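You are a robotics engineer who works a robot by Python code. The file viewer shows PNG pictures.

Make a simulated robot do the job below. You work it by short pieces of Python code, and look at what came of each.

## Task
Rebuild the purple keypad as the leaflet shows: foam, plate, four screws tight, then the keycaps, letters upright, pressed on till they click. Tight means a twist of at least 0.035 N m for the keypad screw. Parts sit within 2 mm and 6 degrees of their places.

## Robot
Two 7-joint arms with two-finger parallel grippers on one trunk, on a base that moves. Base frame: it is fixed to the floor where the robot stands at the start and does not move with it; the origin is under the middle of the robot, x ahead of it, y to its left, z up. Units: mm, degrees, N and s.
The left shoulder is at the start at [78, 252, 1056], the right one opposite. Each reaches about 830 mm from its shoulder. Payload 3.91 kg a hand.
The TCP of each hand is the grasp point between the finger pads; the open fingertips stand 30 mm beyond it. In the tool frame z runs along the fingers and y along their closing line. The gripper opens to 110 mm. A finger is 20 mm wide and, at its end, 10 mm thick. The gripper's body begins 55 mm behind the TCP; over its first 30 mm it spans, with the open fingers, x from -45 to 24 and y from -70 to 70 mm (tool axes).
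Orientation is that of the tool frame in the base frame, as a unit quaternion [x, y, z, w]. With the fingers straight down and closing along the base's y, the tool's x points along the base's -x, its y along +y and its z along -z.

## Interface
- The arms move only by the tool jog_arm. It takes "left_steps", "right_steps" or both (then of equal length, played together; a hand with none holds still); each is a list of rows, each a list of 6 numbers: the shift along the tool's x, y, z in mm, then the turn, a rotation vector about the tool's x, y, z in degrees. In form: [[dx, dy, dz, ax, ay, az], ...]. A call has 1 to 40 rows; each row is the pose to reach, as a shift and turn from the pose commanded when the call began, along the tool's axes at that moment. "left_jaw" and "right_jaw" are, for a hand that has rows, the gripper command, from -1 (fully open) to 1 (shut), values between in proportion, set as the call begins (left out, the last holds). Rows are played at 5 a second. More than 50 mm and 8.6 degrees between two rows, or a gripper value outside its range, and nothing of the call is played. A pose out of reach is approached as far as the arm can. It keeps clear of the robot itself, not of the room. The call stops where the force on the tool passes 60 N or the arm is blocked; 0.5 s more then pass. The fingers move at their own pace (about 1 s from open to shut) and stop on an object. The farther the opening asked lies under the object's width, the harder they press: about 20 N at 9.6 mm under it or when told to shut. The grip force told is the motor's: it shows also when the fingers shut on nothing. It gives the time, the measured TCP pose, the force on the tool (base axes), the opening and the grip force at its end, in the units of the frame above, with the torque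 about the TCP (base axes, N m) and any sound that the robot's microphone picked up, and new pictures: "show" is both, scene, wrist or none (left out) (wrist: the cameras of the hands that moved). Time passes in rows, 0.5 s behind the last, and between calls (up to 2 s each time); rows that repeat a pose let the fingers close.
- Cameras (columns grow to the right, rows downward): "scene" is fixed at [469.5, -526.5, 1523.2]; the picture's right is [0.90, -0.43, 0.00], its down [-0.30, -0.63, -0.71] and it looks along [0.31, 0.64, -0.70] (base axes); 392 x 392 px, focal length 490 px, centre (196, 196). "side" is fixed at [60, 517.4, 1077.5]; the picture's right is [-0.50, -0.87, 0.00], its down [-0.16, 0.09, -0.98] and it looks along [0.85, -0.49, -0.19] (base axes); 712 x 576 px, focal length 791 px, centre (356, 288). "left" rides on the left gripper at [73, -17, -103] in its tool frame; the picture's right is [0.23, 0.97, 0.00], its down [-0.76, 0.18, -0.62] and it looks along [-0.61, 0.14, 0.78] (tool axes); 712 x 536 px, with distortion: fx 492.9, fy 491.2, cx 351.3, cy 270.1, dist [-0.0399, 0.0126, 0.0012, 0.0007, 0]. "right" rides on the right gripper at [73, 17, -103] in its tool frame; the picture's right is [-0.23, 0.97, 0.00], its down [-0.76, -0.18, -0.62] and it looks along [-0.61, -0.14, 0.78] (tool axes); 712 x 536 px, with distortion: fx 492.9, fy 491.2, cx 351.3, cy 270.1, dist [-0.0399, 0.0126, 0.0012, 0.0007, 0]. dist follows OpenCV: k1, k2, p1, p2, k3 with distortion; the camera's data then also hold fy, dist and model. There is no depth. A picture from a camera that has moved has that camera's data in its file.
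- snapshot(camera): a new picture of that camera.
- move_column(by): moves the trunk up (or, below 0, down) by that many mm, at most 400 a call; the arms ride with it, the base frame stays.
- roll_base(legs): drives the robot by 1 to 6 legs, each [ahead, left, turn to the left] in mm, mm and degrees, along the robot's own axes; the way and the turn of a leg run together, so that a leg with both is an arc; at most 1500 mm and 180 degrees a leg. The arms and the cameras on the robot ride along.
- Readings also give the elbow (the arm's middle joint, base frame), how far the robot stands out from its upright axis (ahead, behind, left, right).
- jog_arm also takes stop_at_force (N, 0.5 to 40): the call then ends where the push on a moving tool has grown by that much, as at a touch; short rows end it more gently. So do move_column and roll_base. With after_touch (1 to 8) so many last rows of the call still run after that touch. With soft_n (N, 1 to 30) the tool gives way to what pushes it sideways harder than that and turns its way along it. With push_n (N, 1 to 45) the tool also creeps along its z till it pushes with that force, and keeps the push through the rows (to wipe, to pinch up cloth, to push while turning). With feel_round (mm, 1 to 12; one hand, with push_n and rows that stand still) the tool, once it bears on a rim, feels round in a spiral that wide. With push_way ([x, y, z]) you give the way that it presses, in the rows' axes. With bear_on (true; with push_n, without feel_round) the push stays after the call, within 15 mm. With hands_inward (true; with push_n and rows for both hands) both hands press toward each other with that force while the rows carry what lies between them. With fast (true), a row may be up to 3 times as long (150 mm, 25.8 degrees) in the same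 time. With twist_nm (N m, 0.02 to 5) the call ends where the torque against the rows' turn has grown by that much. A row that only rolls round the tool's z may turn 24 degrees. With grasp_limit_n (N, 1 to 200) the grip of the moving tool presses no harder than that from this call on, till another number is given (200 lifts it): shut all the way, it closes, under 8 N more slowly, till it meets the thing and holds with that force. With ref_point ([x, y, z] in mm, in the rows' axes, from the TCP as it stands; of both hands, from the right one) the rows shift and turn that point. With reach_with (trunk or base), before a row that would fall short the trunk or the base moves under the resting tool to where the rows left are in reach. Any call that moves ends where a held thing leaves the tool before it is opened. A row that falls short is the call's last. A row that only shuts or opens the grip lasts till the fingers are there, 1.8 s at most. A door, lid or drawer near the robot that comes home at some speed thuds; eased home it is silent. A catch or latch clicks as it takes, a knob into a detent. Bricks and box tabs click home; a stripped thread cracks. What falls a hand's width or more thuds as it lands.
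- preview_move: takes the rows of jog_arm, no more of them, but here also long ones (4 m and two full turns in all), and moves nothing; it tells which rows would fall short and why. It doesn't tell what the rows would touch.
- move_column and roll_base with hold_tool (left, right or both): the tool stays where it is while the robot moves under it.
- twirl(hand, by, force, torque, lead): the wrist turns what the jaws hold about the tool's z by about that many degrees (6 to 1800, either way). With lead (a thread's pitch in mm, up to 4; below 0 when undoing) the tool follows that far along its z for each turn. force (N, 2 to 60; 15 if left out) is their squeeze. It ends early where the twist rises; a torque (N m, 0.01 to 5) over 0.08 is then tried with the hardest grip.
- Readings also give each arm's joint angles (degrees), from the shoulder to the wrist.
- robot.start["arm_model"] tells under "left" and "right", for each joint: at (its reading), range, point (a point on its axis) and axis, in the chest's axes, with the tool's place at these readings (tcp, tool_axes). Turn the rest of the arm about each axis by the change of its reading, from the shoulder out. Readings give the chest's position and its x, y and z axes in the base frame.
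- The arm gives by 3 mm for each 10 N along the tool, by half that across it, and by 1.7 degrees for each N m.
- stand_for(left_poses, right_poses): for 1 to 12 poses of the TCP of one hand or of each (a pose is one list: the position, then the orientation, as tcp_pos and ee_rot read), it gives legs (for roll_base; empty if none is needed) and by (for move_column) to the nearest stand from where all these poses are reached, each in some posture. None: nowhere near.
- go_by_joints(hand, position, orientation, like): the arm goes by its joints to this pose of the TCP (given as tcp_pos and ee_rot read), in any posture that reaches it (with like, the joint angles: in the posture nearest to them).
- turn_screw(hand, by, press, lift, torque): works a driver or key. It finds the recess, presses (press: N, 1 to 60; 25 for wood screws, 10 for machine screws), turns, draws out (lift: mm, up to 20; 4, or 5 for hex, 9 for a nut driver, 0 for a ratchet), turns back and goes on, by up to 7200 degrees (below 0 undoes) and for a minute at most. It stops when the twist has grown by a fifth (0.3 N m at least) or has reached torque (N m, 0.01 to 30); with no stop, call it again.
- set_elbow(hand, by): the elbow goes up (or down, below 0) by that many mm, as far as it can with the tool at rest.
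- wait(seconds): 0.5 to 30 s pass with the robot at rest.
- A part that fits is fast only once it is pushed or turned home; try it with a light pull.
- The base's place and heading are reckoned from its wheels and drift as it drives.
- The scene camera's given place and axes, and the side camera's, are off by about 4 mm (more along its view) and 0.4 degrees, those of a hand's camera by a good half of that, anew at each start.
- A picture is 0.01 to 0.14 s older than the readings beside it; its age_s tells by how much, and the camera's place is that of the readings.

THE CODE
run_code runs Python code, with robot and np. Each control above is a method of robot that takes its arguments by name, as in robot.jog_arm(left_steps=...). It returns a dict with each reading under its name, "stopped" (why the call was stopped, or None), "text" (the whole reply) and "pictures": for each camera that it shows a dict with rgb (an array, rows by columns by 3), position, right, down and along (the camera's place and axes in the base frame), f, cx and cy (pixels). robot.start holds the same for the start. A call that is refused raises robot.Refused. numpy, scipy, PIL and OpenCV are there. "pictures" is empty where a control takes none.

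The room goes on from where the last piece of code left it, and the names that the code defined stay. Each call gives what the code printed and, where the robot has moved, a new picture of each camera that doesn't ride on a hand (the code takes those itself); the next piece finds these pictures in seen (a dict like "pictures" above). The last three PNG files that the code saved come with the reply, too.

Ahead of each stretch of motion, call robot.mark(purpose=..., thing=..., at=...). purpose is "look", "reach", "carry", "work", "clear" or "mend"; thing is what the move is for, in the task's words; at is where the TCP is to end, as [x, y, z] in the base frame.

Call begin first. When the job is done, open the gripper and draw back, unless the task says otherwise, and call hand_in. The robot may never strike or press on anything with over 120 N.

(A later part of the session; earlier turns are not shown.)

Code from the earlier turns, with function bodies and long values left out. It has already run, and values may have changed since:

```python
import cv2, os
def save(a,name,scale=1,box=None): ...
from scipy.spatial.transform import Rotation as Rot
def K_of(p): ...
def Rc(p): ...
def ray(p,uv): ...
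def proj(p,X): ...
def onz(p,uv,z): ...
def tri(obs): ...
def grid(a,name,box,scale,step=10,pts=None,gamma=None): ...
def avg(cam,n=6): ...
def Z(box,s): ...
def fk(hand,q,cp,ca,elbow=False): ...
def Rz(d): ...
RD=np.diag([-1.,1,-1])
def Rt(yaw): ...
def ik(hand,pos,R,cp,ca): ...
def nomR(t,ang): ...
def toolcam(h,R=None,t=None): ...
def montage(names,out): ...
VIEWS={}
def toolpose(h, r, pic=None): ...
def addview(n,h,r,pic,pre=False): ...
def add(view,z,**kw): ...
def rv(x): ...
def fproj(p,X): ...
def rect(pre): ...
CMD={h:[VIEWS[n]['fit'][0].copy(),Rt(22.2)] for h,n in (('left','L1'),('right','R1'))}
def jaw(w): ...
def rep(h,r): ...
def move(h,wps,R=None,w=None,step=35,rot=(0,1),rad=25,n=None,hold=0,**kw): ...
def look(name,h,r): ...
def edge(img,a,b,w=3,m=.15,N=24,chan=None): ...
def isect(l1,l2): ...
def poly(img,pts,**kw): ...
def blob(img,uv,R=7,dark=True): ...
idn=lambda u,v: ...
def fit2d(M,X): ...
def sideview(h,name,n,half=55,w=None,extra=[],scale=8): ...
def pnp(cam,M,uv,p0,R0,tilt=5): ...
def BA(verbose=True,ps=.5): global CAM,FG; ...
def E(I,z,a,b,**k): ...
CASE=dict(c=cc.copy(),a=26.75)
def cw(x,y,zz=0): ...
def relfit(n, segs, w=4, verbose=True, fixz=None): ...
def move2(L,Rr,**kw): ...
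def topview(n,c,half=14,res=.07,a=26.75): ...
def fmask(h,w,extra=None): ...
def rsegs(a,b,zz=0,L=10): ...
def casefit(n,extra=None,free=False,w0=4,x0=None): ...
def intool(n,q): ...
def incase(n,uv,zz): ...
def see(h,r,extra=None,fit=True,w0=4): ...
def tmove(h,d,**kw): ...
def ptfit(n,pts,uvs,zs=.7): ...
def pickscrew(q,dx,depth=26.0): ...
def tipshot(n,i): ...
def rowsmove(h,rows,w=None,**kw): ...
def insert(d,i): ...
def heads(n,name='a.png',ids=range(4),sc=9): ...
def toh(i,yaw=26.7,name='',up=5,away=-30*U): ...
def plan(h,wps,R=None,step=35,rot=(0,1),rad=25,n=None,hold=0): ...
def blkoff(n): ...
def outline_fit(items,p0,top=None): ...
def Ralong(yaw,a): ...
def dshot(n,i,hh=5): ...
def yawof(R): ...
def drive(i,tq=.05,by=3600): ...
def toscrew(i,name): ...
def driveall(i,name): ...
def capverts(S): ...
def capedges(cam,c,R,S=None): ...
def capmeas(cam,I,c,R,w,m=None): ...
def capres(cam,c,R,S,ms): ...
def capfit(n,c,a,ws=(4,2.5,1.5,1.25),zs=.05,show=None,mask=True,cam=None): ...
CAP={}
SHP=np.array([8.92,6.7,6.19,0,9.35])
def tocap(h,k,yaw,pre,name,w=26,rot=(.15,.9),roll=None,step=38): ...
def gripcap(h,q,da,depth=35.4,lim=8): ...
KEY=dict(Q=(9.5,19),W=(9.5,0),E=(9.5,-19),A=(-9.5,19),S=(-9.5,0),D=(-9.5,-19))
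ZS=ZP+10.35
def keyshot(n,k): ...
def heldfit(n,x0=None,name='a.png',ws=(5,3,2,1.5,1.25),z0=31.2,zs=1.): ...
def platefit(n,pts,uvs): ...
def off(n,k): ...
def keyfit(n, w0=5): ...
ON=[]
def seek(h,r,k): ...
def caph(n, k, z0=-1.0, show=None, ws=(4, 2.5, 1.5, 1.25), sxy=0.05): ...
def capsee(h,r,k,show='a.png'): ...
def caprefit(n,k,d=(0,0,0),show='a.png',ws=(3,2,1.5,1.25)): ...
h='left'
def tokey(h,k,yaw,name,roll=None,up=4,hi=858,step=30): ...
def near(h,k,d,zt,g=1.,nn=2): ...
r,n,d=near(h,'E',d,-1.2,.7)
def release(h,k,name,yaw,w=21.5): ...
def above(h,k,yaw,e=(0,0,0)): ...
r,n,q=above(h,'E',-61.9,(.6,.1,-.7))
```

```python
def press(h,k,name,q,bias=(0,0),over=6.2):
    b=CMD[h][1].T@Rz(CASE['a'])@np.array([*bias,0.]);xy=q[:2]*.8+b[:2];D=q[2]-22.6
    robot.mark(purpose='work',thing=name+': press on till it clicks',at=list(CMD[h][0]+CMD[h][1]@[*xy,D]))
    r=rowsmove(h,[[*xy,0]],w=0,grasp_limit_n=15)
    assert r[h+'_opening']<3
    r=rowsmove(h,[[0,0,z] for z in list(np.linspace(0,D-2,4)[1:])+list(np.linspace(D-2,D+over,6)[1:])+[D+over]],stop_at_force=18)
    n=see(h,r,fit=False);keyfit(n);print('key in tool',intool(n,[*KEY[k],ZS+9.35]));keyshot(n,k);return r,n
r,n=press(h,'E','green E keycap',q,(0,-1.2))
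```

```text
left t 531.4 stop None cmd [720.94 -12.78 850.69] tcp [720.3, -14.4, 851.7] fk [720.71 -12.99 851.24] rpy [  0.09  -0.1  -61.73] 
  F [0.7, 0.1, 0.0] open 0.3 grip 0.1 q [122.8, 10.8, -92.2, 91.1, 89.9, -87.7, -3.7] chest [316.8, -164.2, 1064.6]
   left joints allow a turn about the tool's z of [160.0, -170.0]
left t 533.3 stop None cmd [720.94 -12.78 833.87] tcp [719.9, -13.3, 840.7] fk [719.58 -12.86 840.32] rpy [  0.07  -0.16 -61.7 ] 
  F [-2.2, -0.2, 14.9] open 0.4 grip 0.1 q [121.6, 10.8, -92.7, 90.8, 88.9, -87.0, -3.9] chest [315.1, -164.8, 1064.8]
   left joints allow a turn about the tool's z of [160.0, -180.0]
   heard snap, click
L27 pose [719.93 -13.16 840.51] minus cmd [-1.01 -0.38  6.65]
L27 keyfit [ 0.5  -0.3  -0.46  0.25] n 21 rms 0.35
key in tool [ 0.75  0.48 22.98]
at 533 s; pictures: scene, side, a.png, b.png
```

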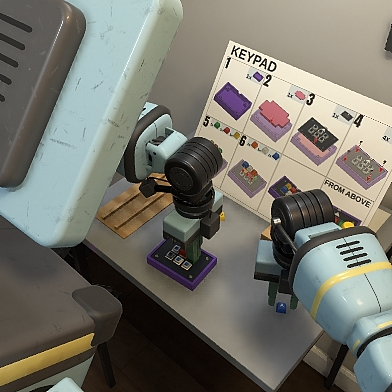

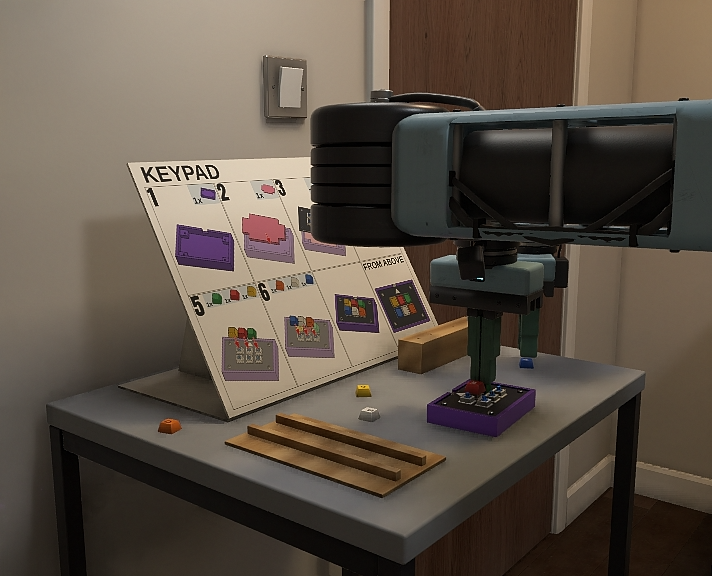

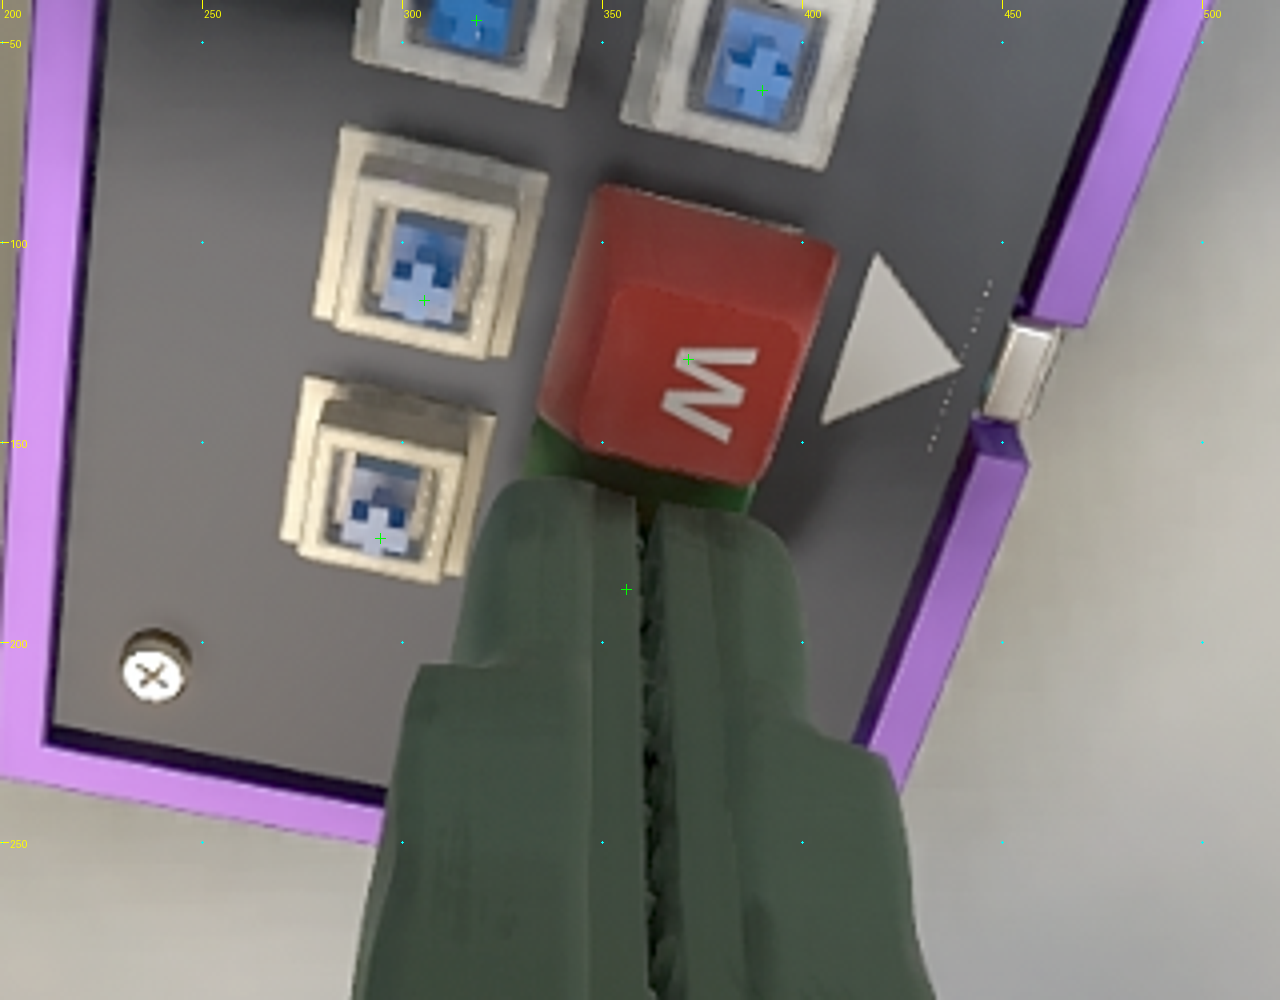

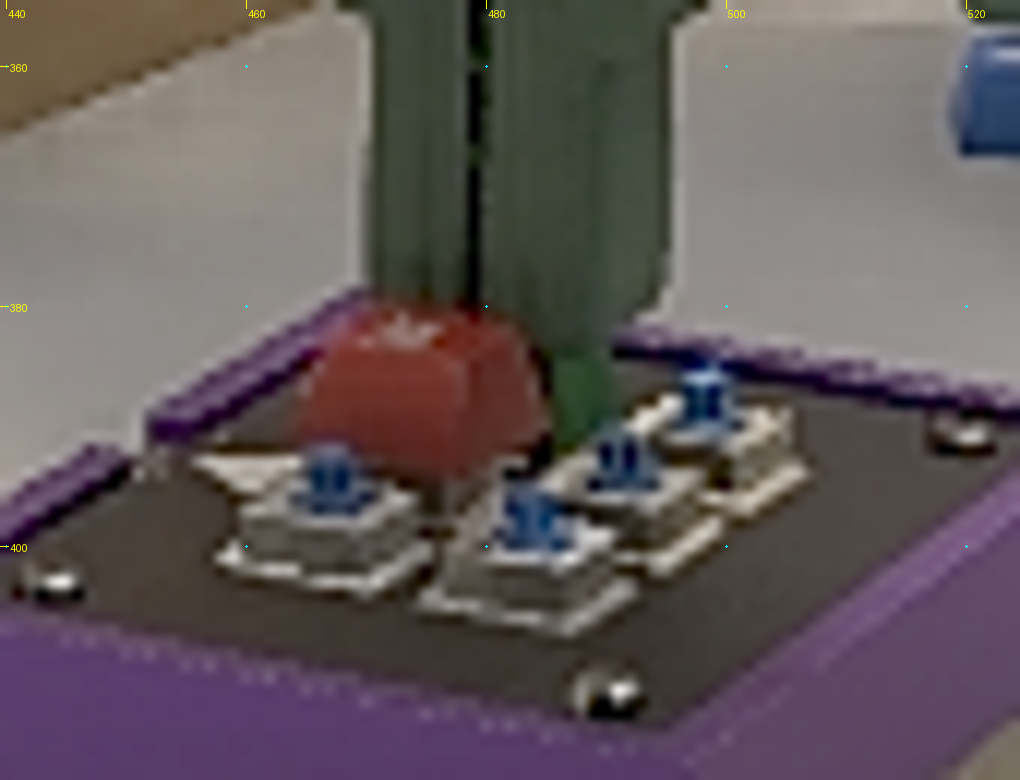

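```python
def offkey(h,name):
    robot.mark(purpose='clear',thing=name,at=list(CMD[h][0]+[0,0,24]));return rowsmove(h,[[0,0,-10],[0,0,-24]])
def tocap(h,k,yaw,name,roll=None,rot=(.05,.85),step=36,pre=[]):
    c=CAP[k][0];robot.mark(purpose='reach',thing=name,at=list(c+[0,0,29.2]))
    r=move(h,list(pre)+[c+[0,0,84],c+[0,0,44]],Rt(yaw) if roll is None else roll,w=24,step=step,rad=22,rot=rot,hold=1)
    n=see(h,r,fit=False);q,da=caprefit(n,k,ws=(4,3,2,1.5,1.25));return r,n,q,da
r=offkey(h,'green E keycap');grid(avg('side')['rgb'],'b.png',(440,355,525,420),12,step=20,gamma=.6)
r,n,q,da=tocap(h,'Q',-113.8,'yellow Q keycap')
```

```text
left t 534.2 stop None cmd [720.94 -12.78 857.87] tcp [721.4, -11.8, 857.6] fk [721.43 -13.17 857.86] rpy [  0.1   -0.08 -61.63] 
  F [0.9, 0.0, 0.3] open 0.3 grip 0.0 q [122.9, 10.9, -91.2, 90.9, 90.1, -88.7, -3.9] chest [316.6, -165.5, 1064.6]
   left joints allow a turn about the tool's z of [160.0, -180.0]
left t 536.2 stop None cmd [824.63  76.64 824.7 ] tcp [824.1, 76.5, 824.3] fk [824.43  76.13 824.42] rpy [  -0.08   -0.24 -113.53] 
  F [0.7, -0.5, 0.4] open 24.0 grip 0.2 q [119.1, 5.7, -91.3, 57.7, 88.1, -86.8, -83.7] chest [316.7, -165.4, 1065.7]
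   left joints allow a turn about the tool's z of [80.0, -250.0]
L28 pose [824.29  76.13 824.4 ] minus cmd [-0.34 -0.51 -0.3 ]
L28 cap [825.45  77.13 780.7 ] -23.6 n 12 rms 0.23
cap in tool [ 1.56  0.74 43.7 ] dyaw -0.051109107769718776
at 536 s; pictures: scene, side, b.png, a.png
```

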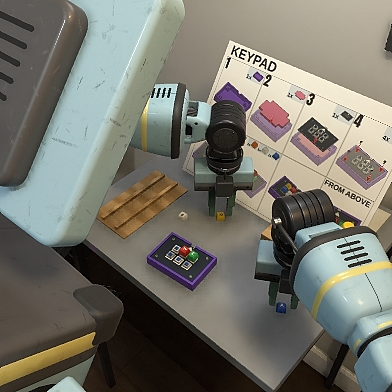

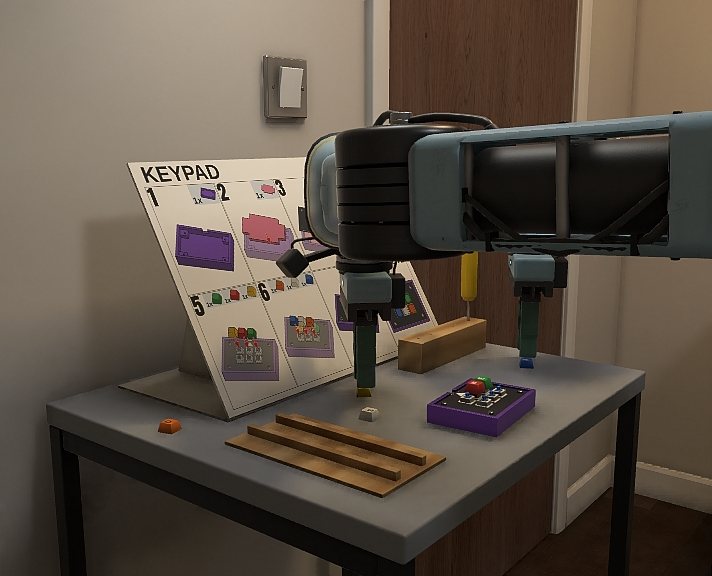

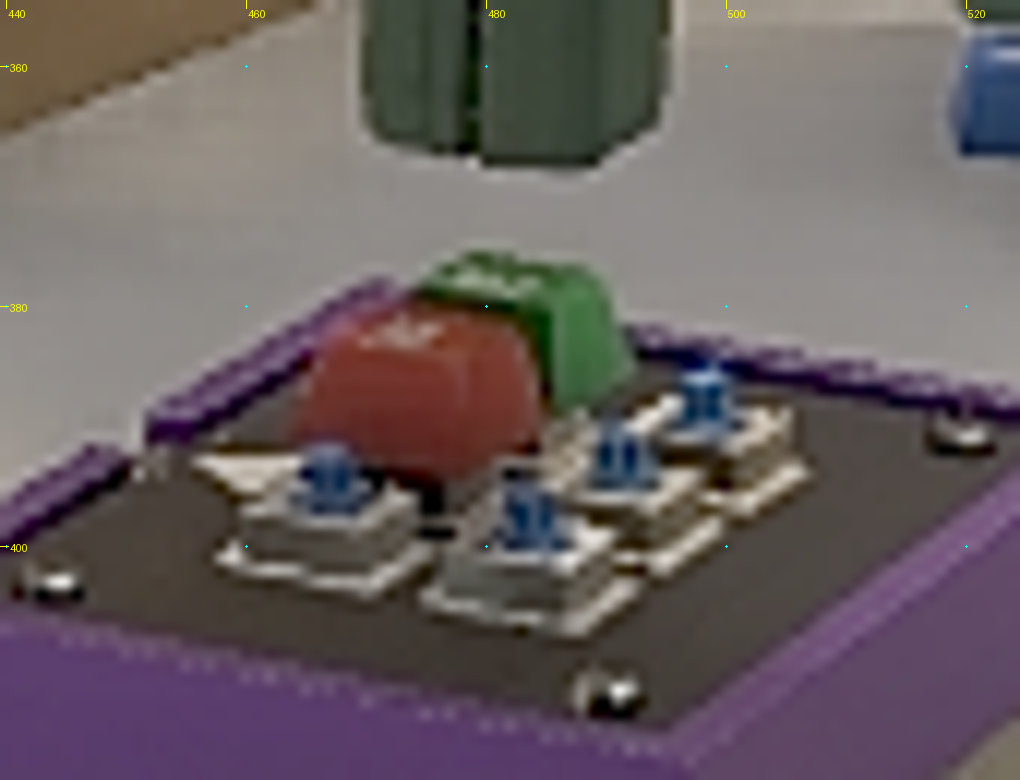

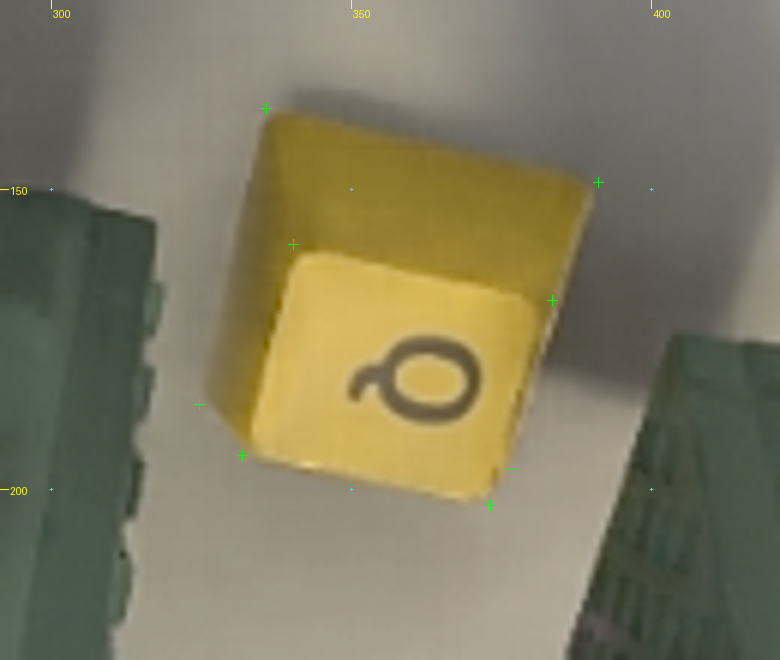

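```python
def gripcap(h,k,q,da,xo=0,z=808.8,rel=0):
    p=CMD[h][0];D=p[2]-z;xy=[q[0]-.5-xo,q[1]]
    r=rowsmove(h,[[*xy,s,0,0,-da] for s in (D*.35,D*.7,D-1.5,D,D,D)],stop_at_force=8)
    for i in range(2):
        if r.get(h+'_mean force',r[h+'_force'])[2]>1.0 or r['stopped']:break
        r=rowsmove(h,[[0,0,.9]]*3)
    n0=see(h,r,fit=False);VIEWS[n0]['rel']=rel;heldfit(n0,ws=(5,3,2,1.5),z0=30.4,zs=.05,name='c.png')
    assert not r['stopped']
    r=rowsmove(h,[[0,0,0]],w=0,grasp_limit_n=3)
    n=see(h,r,fit=False);VIEWS[n]['rel']=rel;return r,n
def besttilt(n,xo=0,z0=29.2,name='a.png'):
    v=VIEWS[n];h=v['h'];cam=toolcam(h);I=v['rgb'];R0=RD@Rz(v.get('rel',0));m=cv2.erode(fmask(h,v['r'][h+'_opening']),np.ones((9,9),np.uint8));o=[]
    for t in (-11,0,11):
        c,x=heldfit(n,x0=np.array([xo,0,0,t,0,0.]),ws=(4,3,2,1.5,1.25),z0=z0,zs=.3,name=name)
        R=rv(x[3:])@R0;ms=capmeas(cam,I,c,R,3,m);o.append((np.mean(np.abs(capres(cam,c,R,SHP,ms))),x))
    return heldfit(n,x0=min(o,key=lambda a:a[0])[1],ws=(1.5,1.25),z0=z0,zs=.3,name=name)
r,n=gripcap(h,'Q',q,da,xo=-1,rel=90)
c,x=besttilt(n,-1);sideview(h,'b.png',n,half=35,scale=10);
```

```text
left t 537.6 stop None cmd [826.13  78.23 808.8 ] tcp [825.7, 78.0, 809.3] fk [825.73  79.56 810.31] rpy [  -0.07   -0.06 -113.48] 
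  F [0.2, 1.3, 2.1] open 24.0 grip 0.1 q [118.7, 5.3, -93.3, 56.5, 88.7, -84.8, -84.4] chest [316.0, -164.3, 1065.3]
   left_mean force [0.39, 0.95, 2.22]
   right_mean force [-0.37, 0.03, 0.27]
   left joints allow a turn about the tool's z of [80.0, -250.0]
L29 pose [825.93  78.86 809.89] minus cmd [-0.2   0.63  1.09]
L29 held [-1.35  0.04 30.4 ] tilt [ 1.17 -5.2   1.11] n 10 rms 0.27
left t 538.9 stop None cmd [826.13  78.23 808.8 ] tcp [825.7, 78.6, 811.2] fk [825.24  77.87 810.37] rpy [  -0.01   -0.29 -114.1 ] 
  F [-0.1, 0.9, 2.2] open 17.8 grip 3.9 q [118.6, 5.3, -93.1, 56.6, 88.8, -84.8, -84.9] chest [315.9, -164.4, 1065.3]
   left_mean force [0.44, 0.45, 2.84]
   right_mean force [-0.25, -0.2, -0.1]
   left joints allow a turn about the tool's z of [80.0, -250.0]
L30 pose [825.47  78.04 810.65] minus cmd [-0.66 -0.19  1.85]
L30 held [-0.61  0.   29.19] tilt [1.1  1.44 0.22] n 6 rms 0.09
L30 held [-0.61  0.   29.19] tilt [1.1  1.44 0.22] n 6 rms 0.09
L30 held [-0.61  0.   29.19] tilt [1.1  1.44 0.22] n 6 rms 0.09
L30 held [-0.61  0.   29.19] tilt [1.09 1.44 0.22] n 6 rms 0.09
at 539 s; pictures: scene, side, c.png, a.png, b.png
```

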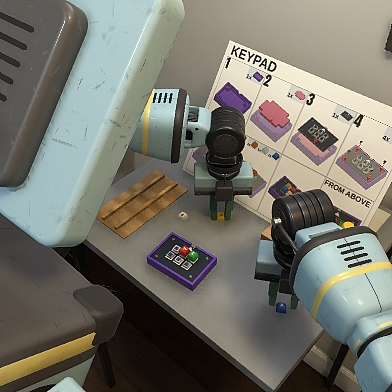

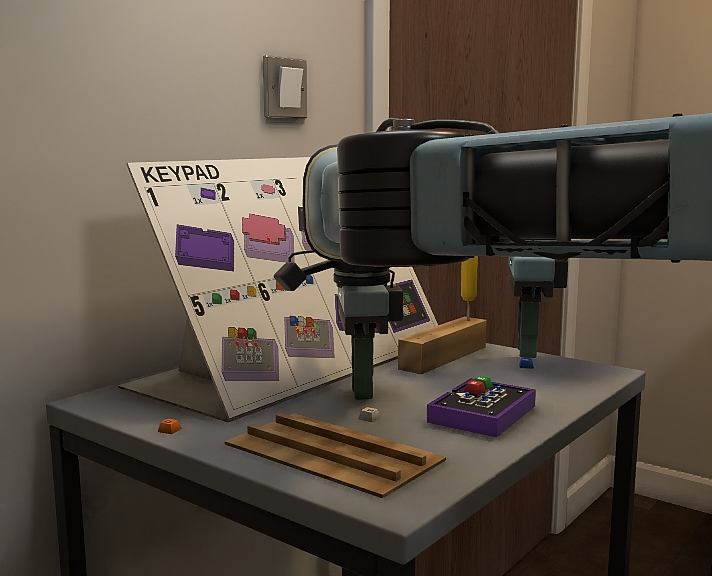

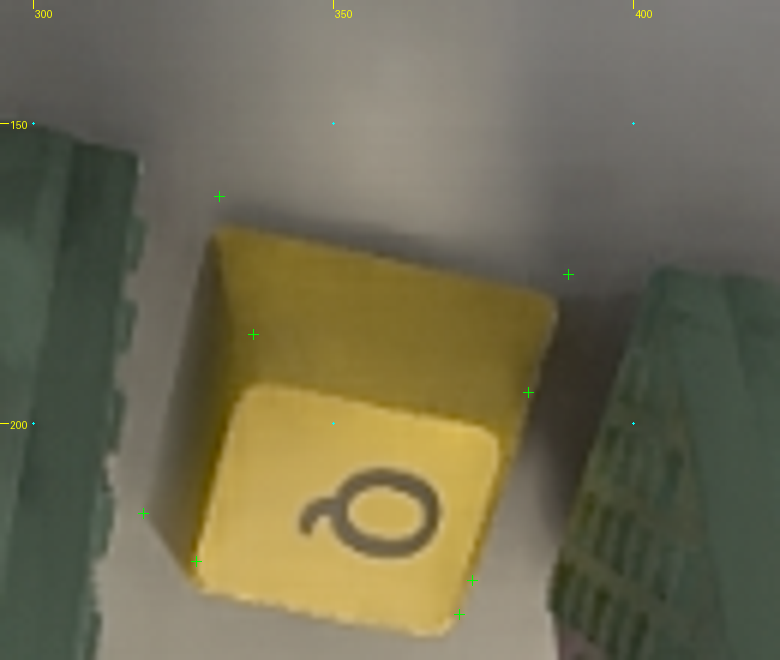

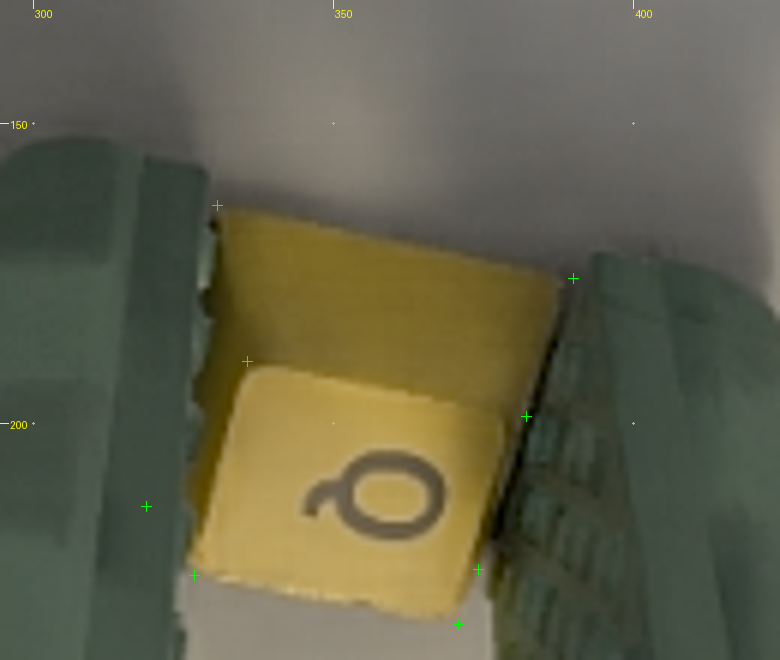

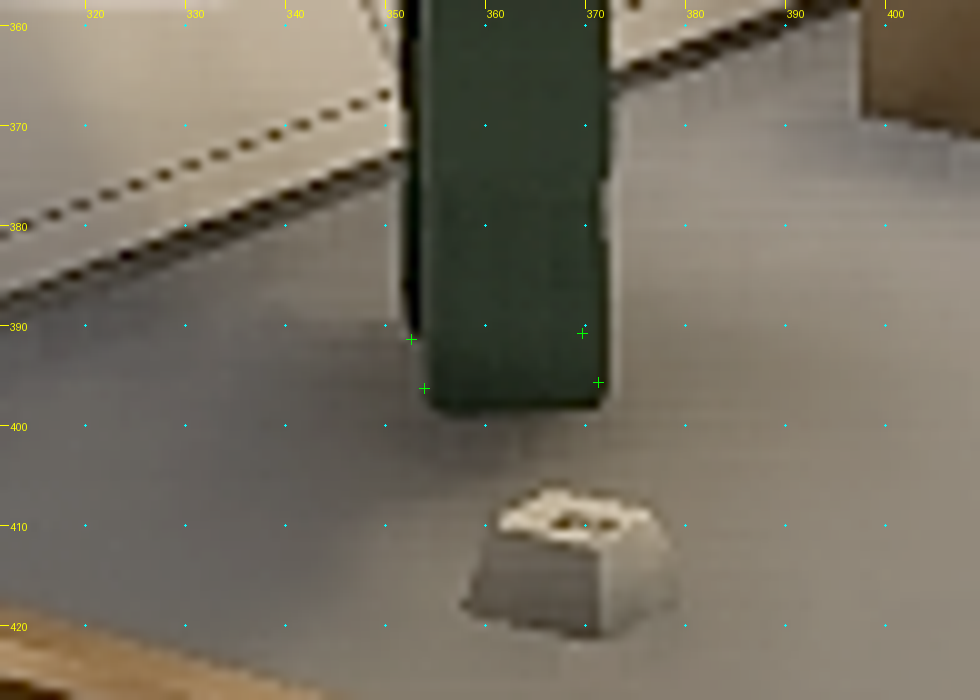

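```python
def liftcap(h,k,name,rel,xo):
    robot.mark(purpose='carry',thing=name,at=list(cw(*KEY[k],ZS+29)))
    r=rowsmove(h,[[0,0,-2.5],[0,0,-7]])
    n=see(h,r,fit=False);VIEWS[n]['rel']=rel;sideview(h,'b.png',n,half=35,scale=10)
    return (r,n)+(besttilt(n,xo) if r[h+'_opening']>10 else (None,None))
r,n,c,x=liftcap(h,'Q','yellow Q keycap',90,-1)
```

```text
left t 540.1 stop None cmd [826.13  78.23 815.8 ] tcp [826.0, 78.3, 815.8] fk [825.8   79.11 816.96] rpy [   0.11    0.19 -113.64] 
  F [-0.6, -0.2, 0.6] open 14.7 grip 3.1 q [119.2, 5.5, -92.9, 57.1, 88.6, -85.3, -84.1] chest [316.0, -164.4, 1065.3]
   left joints allow a turn about the tool's z of [80.0, -250.0]
L31 pose [826.07  78.85 816.35] minus cmd [-0.06  0.62  0.55]
L31 held [ 2.63  0.   29.22] tilt [-8.23 25.46  0.07] n 3 rms 0.04
L31 held [ 2.58  0.06 29.31] tilt [-20.57  17.59 -11.81] n 5 rms 0.27
L31 held [ 1.13  0.06 29.08] tilt [21.81 11.79  3.77] n 5 rms 0.64
L31 held [ 2.72  0.05 29.3 ] tilt [-20.27  19.03 -12.22] n 5 rms 0.22
at 540 s; pictures: scene, side, b.png, a.png
```

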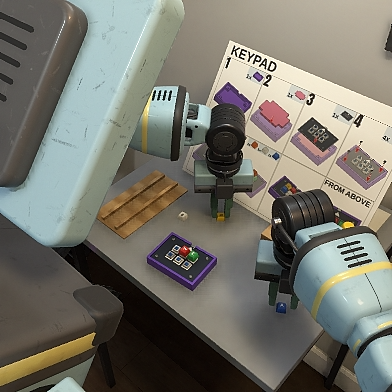

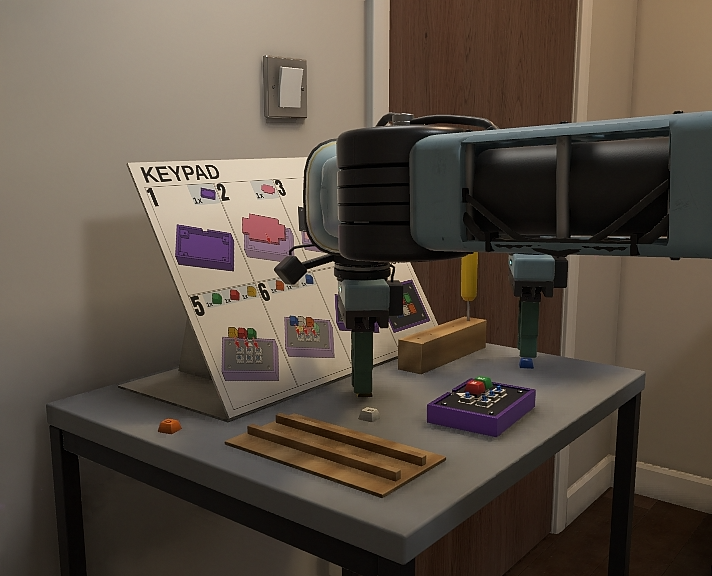

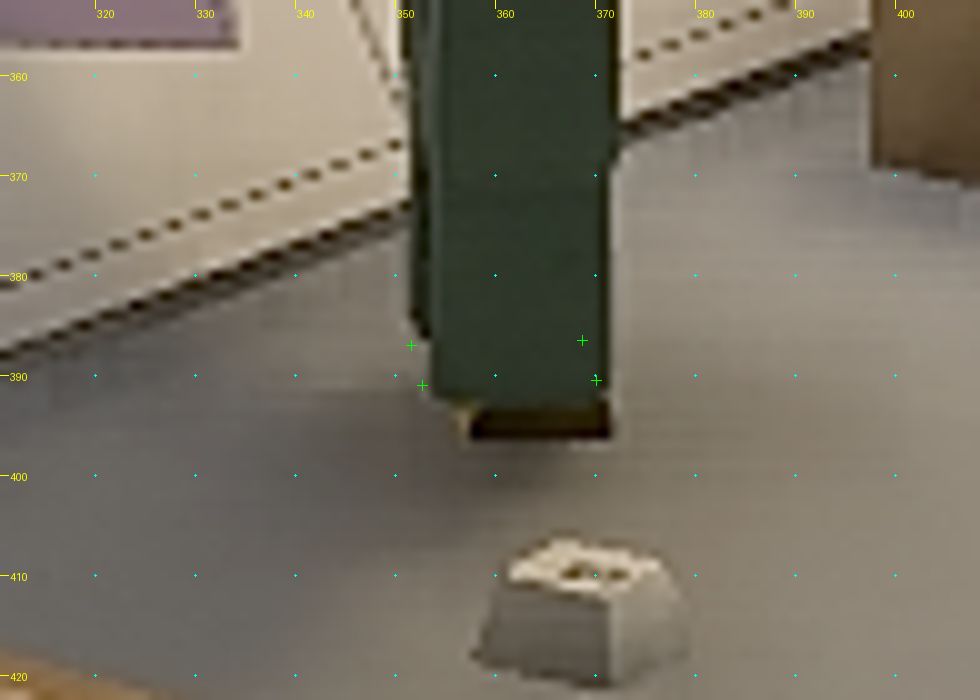

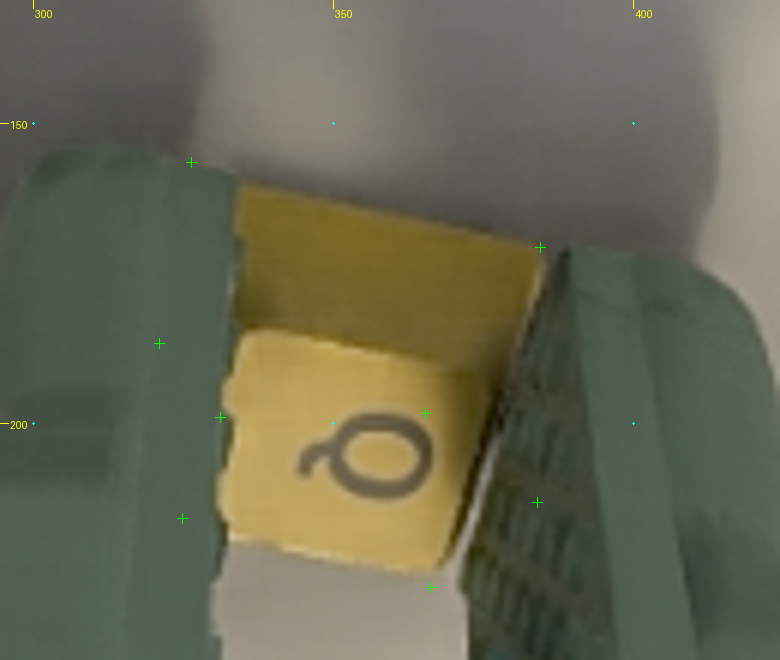

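```python
s=robot.snapshot(camera='left');print([k for k in s if k!='pictures']);
if 'left_force' in s:
    A=[robot.snapshot(camera='left') for _ in range(12)]
    print(np.mean([a['left_force'] for a in A],0),np.std([a['left_force'] for a in A],0),[a['left_opening'] for a in A],[a['left_grasp_force'] for a in A],[a['time_s'] for a in A])
else:
    r=robot.wait(seconds=.8);rep(h,r)
```

```text
['stopped', 'text', 'taken']
left t 540.9 stop None cmd [826.13  78.23 815.8 ] tcp [825.9, 78.2, 815.6] fk [825.8   79.11 816.96] rpy [   0.11    0.19 -113.64] 
  F [0.2, 1.0, 2.2] open 14.8 grip 3.1 q [119.2, 5.5, -92.9, 57.1, 88.6, -85.3, -84.1] chest [316.0, -164.4, 1065.3]
   left_mean force [0.06, 0.08, 1.76]
   right_mean force [0.08, 0.03, 0.07]
at 541 s; pictures: scene, side
```

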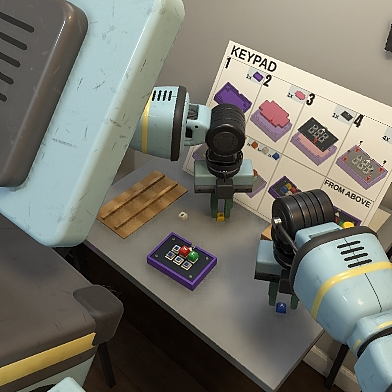

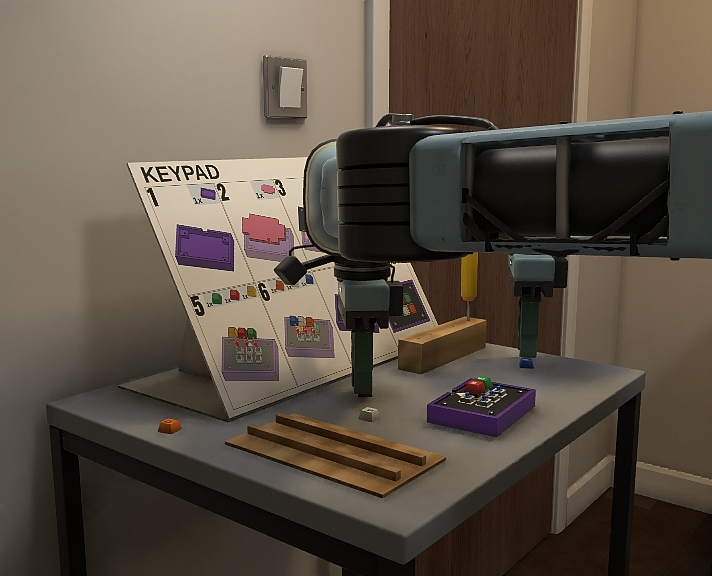

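```python
robot.mark(purpose='mend',thing='yellow Q keycap: grip anew at its lower edge',at=[825.8,78,810])
r=rowsmove(h,[[0,0,1],[-.3,0,4],[-.3,0,6.5],[-.3,0,8],[-.3,0,9],[-.3,0,9],[-.3,0,9]],w=21.5)
print(r['left_torque'])
r=rowsmove(h,[[0,0,0]],w=0,grasp_limit_n=6);print(r['left_torque'])
n=see(h,r,fit=False);VIEWS[n]['rel']=90;c,x=besttilt(n,-1);sideview(h,'b.png',n,half=35,scale=10);
```

```text
left t 542.3 stop None cmd [826.01  77.96 806.8 ] tcp [825.8, 77.5, 810.1] fk [824.85  78.34 810.12] rpy [   0.04   -0.19 -113.6 ] 
  F [-1.3, -1.6, 6.6] open 21.4 grip 0.4 q [118.4, 5.4, -92.8, 56.7, 88.4, -84.9, -84.4] chest [315.5, -164.6, 1065.3]
   left_mean force [-1.32, -1.13, 6.71]
   right_mean force [-0.03, 0.15, -0.04]
   left joints allow a turn about the tool's z of [80.0, -250.0]
[0.1, 0.05, 0.02]
left t 543.1 stop None cmd [826.01  77.96 806.8 ] tcp [825.8, 77.7, 810.1] fk [825.1   78.77 810.48] rpy [   0.02   -0.01 -113.66] 
  F [-0.6, 1.2, 6.9] open 17.6 grip 4.8 q [118.5, 5.4, -92.9, 56.8, 88.3, -84.9, -84.3] chest [315.6, -164.4, 1065.3]
   left_mean force [-1.2, -0.32, 6.42]
   right_mean force [0.12, -0.17, -0.43]
   left joints allow a turn about the tool's z of [80.0, -250.0]
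[0.0, 0.07, 0.02]
L32 pose [825.7   78.18 809.77] minus cmd [-0.31  0.23  2.97]
L32 held [-1.45 -0.   29.18] tilt [ 0.05  1.36 -0.12] n 6 rms 0.04
L32 held [-1.45 -0.   29.18] tilt [ 0.05  1.36 -0.12] n 6 rms 0.04
L32 held [-1.45 -0.   29.18] tilt [ 0.05  1.36 -0.12] n 6 rms 0.04
L32 held [-1.45 -0.   29.18] tilt [ 0.04  1.36 -0.12] n 6 rms 0.04
at 543 s; pictures: scene, side, a.png, b.png
```

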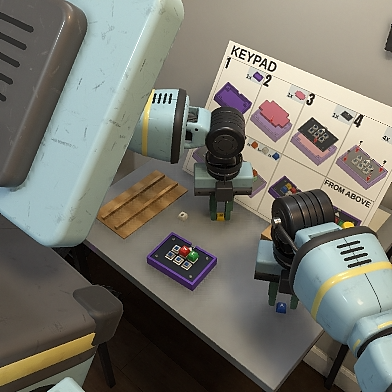

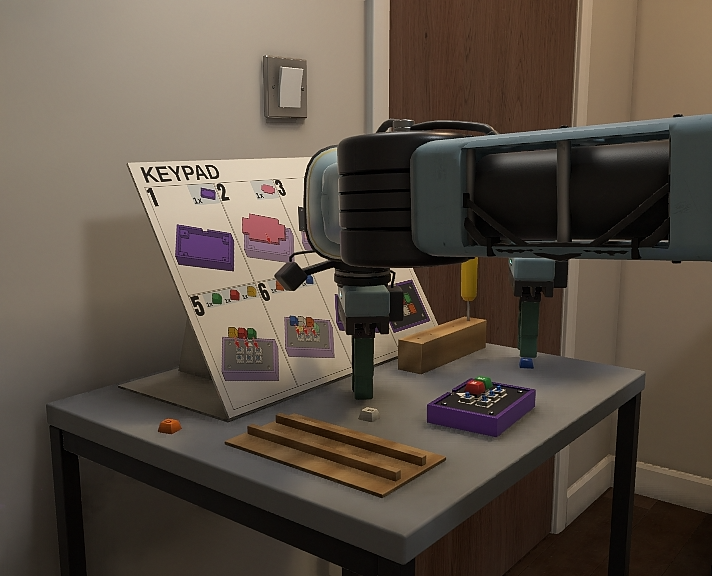

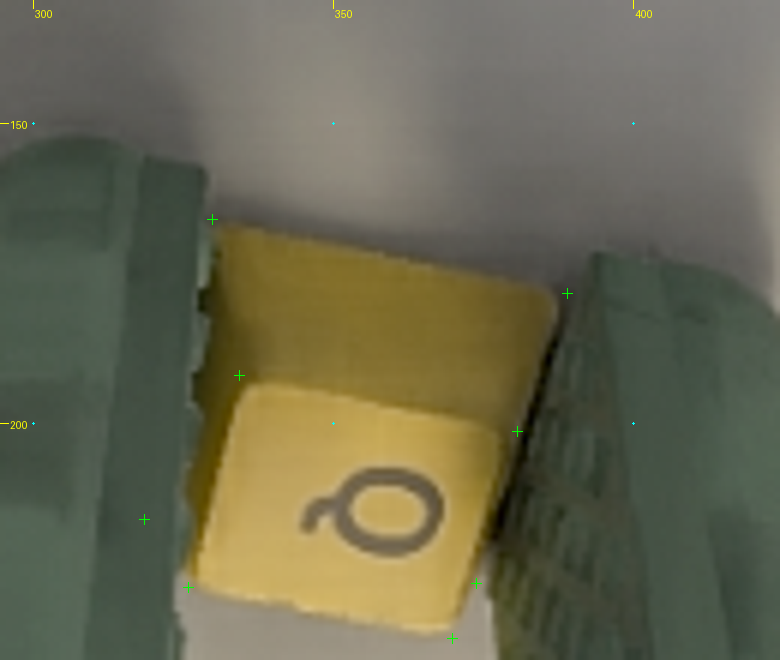

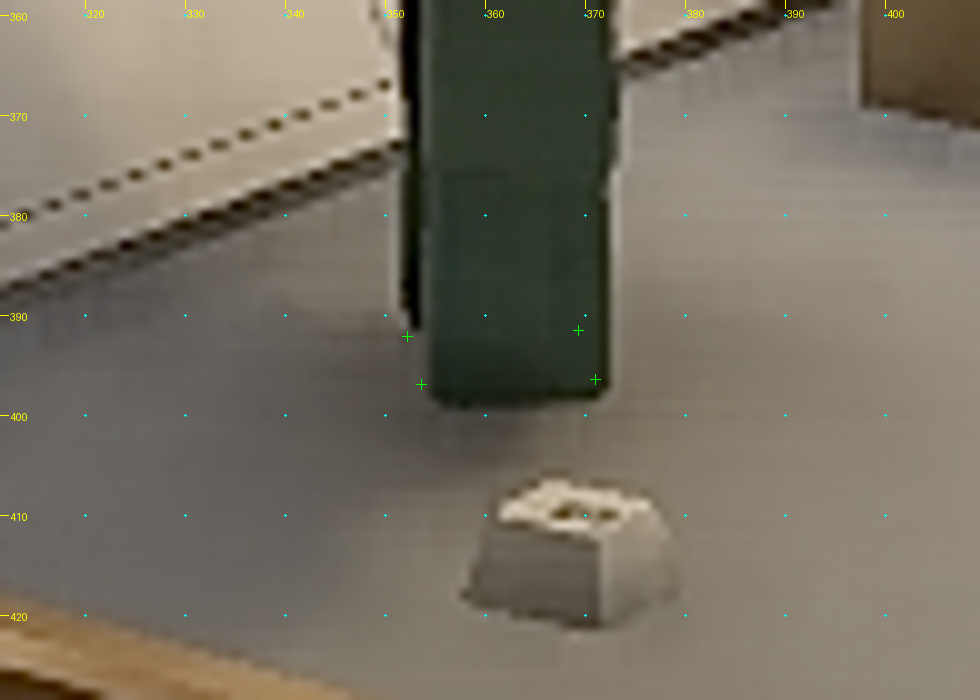

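```python
robot.mark(purpose='carry',thing='yellow Q keycap',at=list(cw(*KEY['Q'],ZS+29)))
r=rowsmove(h,[[0,0,-3.5],[0,0,-7],[0,0,-7]])
n=see(h,r,fit=False);VIEWS[n]['rel']=90;sideview(h,'b.png',n,half=35,scale=10);c,x=besttilt(n,-1)
```

```text
left t 544.0 stop None cmd [826.01  77.96 813.8 ] tcp [824.4, 76.8, 813.1] fk [824.82  78.09 813.55] rpy [  -0.03   -0.13 -113.69] 
  F [1.0, -0.2, -0.5] open 17.5 grip 4.6 q [118.7, 5.5, -92.6, 57.1, 88.4, -85.3, -84.2] chest [316.1, -164.3, 1065.3]
   left joints allow a turn about the tool's z of [80.0, -250.0]
L33 pose [825.17  77.51 813.53] minus cmd [-0.84 -0.45 -0.27]
L33 held [-1.43 -0.   29.15] tilt [-0.21  1.39 -0.11] n 6 rms 0.05
L33 held [-1.43 -0.   29.15] tilt [-0.2   1.39 -0.11] n 6 rms 0.05
L33 held [-1.42  0.12 29.15] tilt [4.2  1.48 2.08] n 7 rms 0.08
L33 held [-1.43 -0.   29.15] tilt [-0.2   1.39 -0.11] n 6 rms 0.05
at 544 s; pictures: scene, side, b.png, a.png
```

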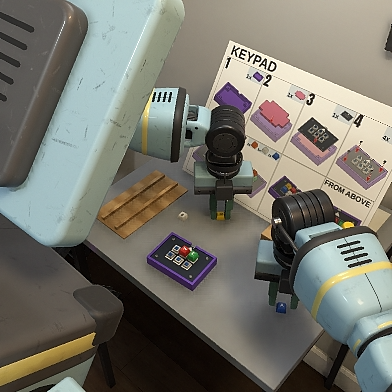

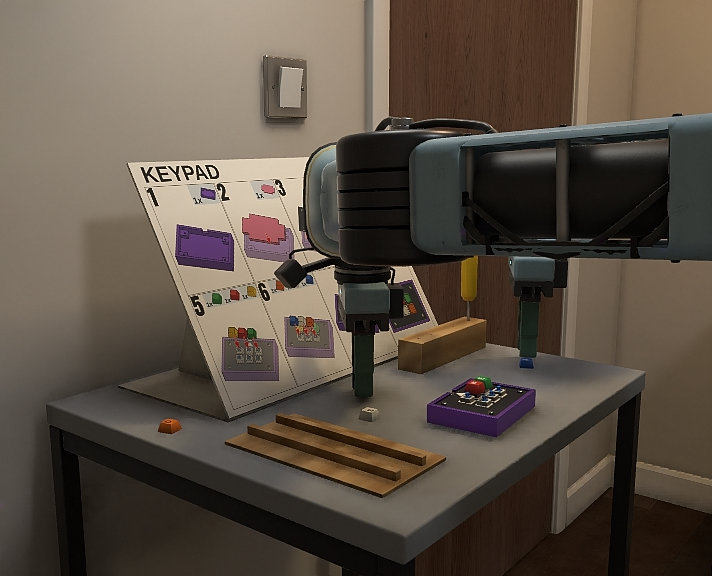

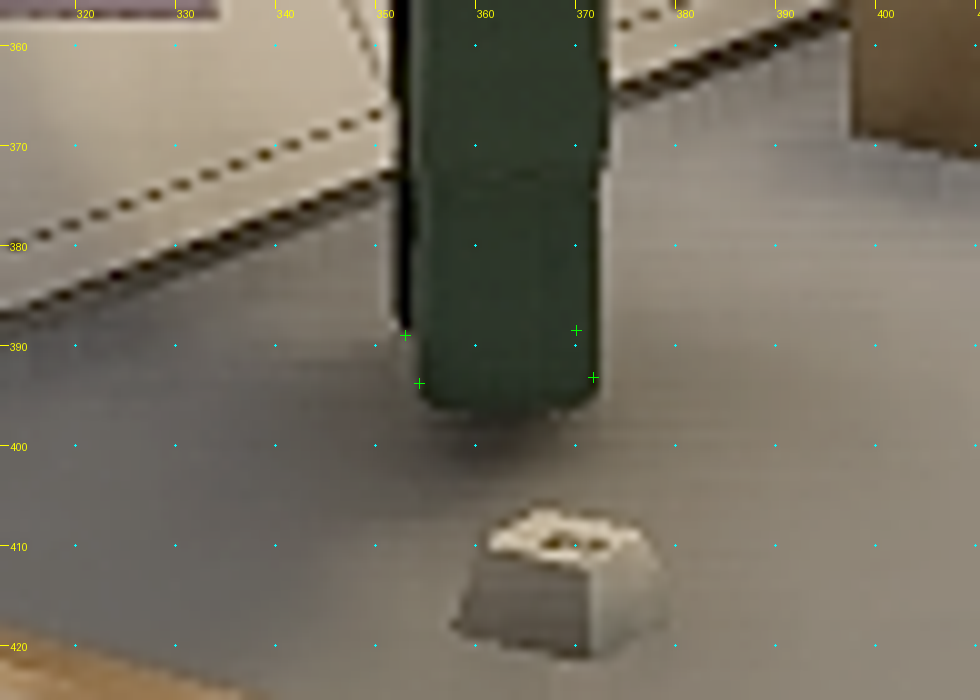

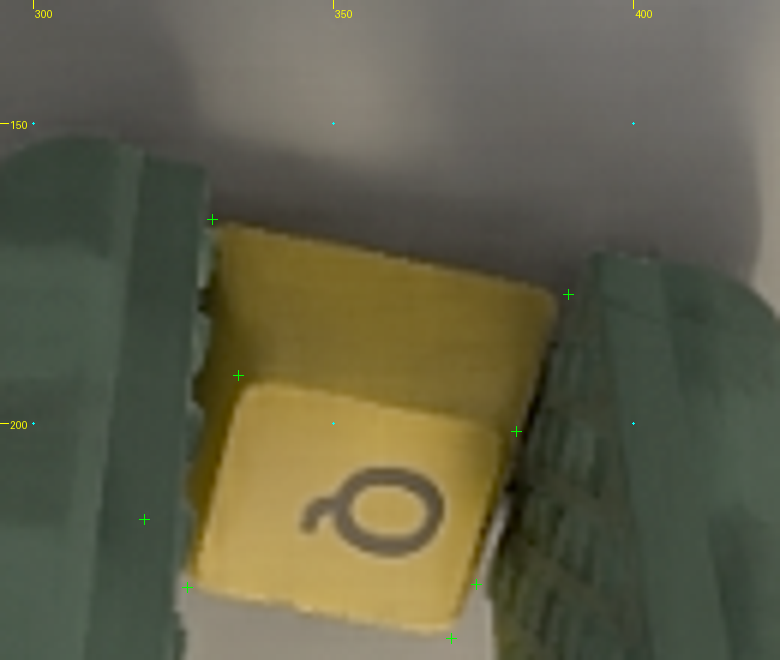

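```python
c,x=heldfit(n,x0=x,ws=(2,1.5,1.25),z0=29.9,zs=.05)
CIN=c.copy();CT=np.zeros(3)
EL=np.array([.7,.1,-.5])
def tokey(h,k,yaw,name,roll=None,up=4,hi=858,step=30,e=(0,0,0),rot=(.12,.85)):
    R=Rt(yaw)@rv(CT).T;g=cw(*KEY[k],ZS+up)-R@CIN+e;p=CMD[h][0]
    robot.mark(purpose='carry',thing=name,at=list(g-[0,0,up]))
    return move(h,[[p[0],p[1],hi],[g[0],g[1],hi+8],g],R if roll is None else roll,step=step,rad=14,rot=rot,hold=2)
r=tokey(h,'Q',-61.9,'yellow Q keycap',up=5.5,e=EL)
n,d=seek(h,r,'Q');VIEWS[n]['rel']=90
c,x=heldfit(n,x0=x,ws=(2,1.5,1.25),z0=29.9,zs=.05,name='c.png');keyshot(n,'Q')
```

```text
L33 held [-1.85 -0.   29.9 ] tilt [-0.14  1.37 -0.07] n 6 rms 0.16
left t 546.4 stop None cmd [701.51  23.21 843.53] tcp [702.4, 22.8, 844.0] fk [700.86  23.61 843.47] rpy [ -0.12  -0.05 -61.83] 
  F [1.0, 1.3, 0.1] open 17.2 grip 3.8 q [121.7, 17.7, -92.3, 97.2, 88.9, -87.6, -4.5] chest [316.0, -164.4, 1065.3]
   left_mean force [0.47, 0.22, -0.23]
   right_mean force [-0.2, -0.16, -0.41]
   left joints allow a turn about the tool's z of [160.0, -170.0]
L34 pose [701.82  23.33 843.97] minus cmd [0.31 0.12 0.43]
L34 keyfit [0.82 0.31 0.13 0.33] n 20 rms 0.14
stem-cap (base) [-0.26  0.14 -5.3 ] true-cmd [-0.52 -0.19  0.3 ] yaw err -0.11
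L34 held [-1.01 -0.1  29.9 ] tilt [ 8.83  1.67 -0.33] n 8 rms 0.08
at 546 s; pictures: scene, side, c.png, a.png, b.png
```

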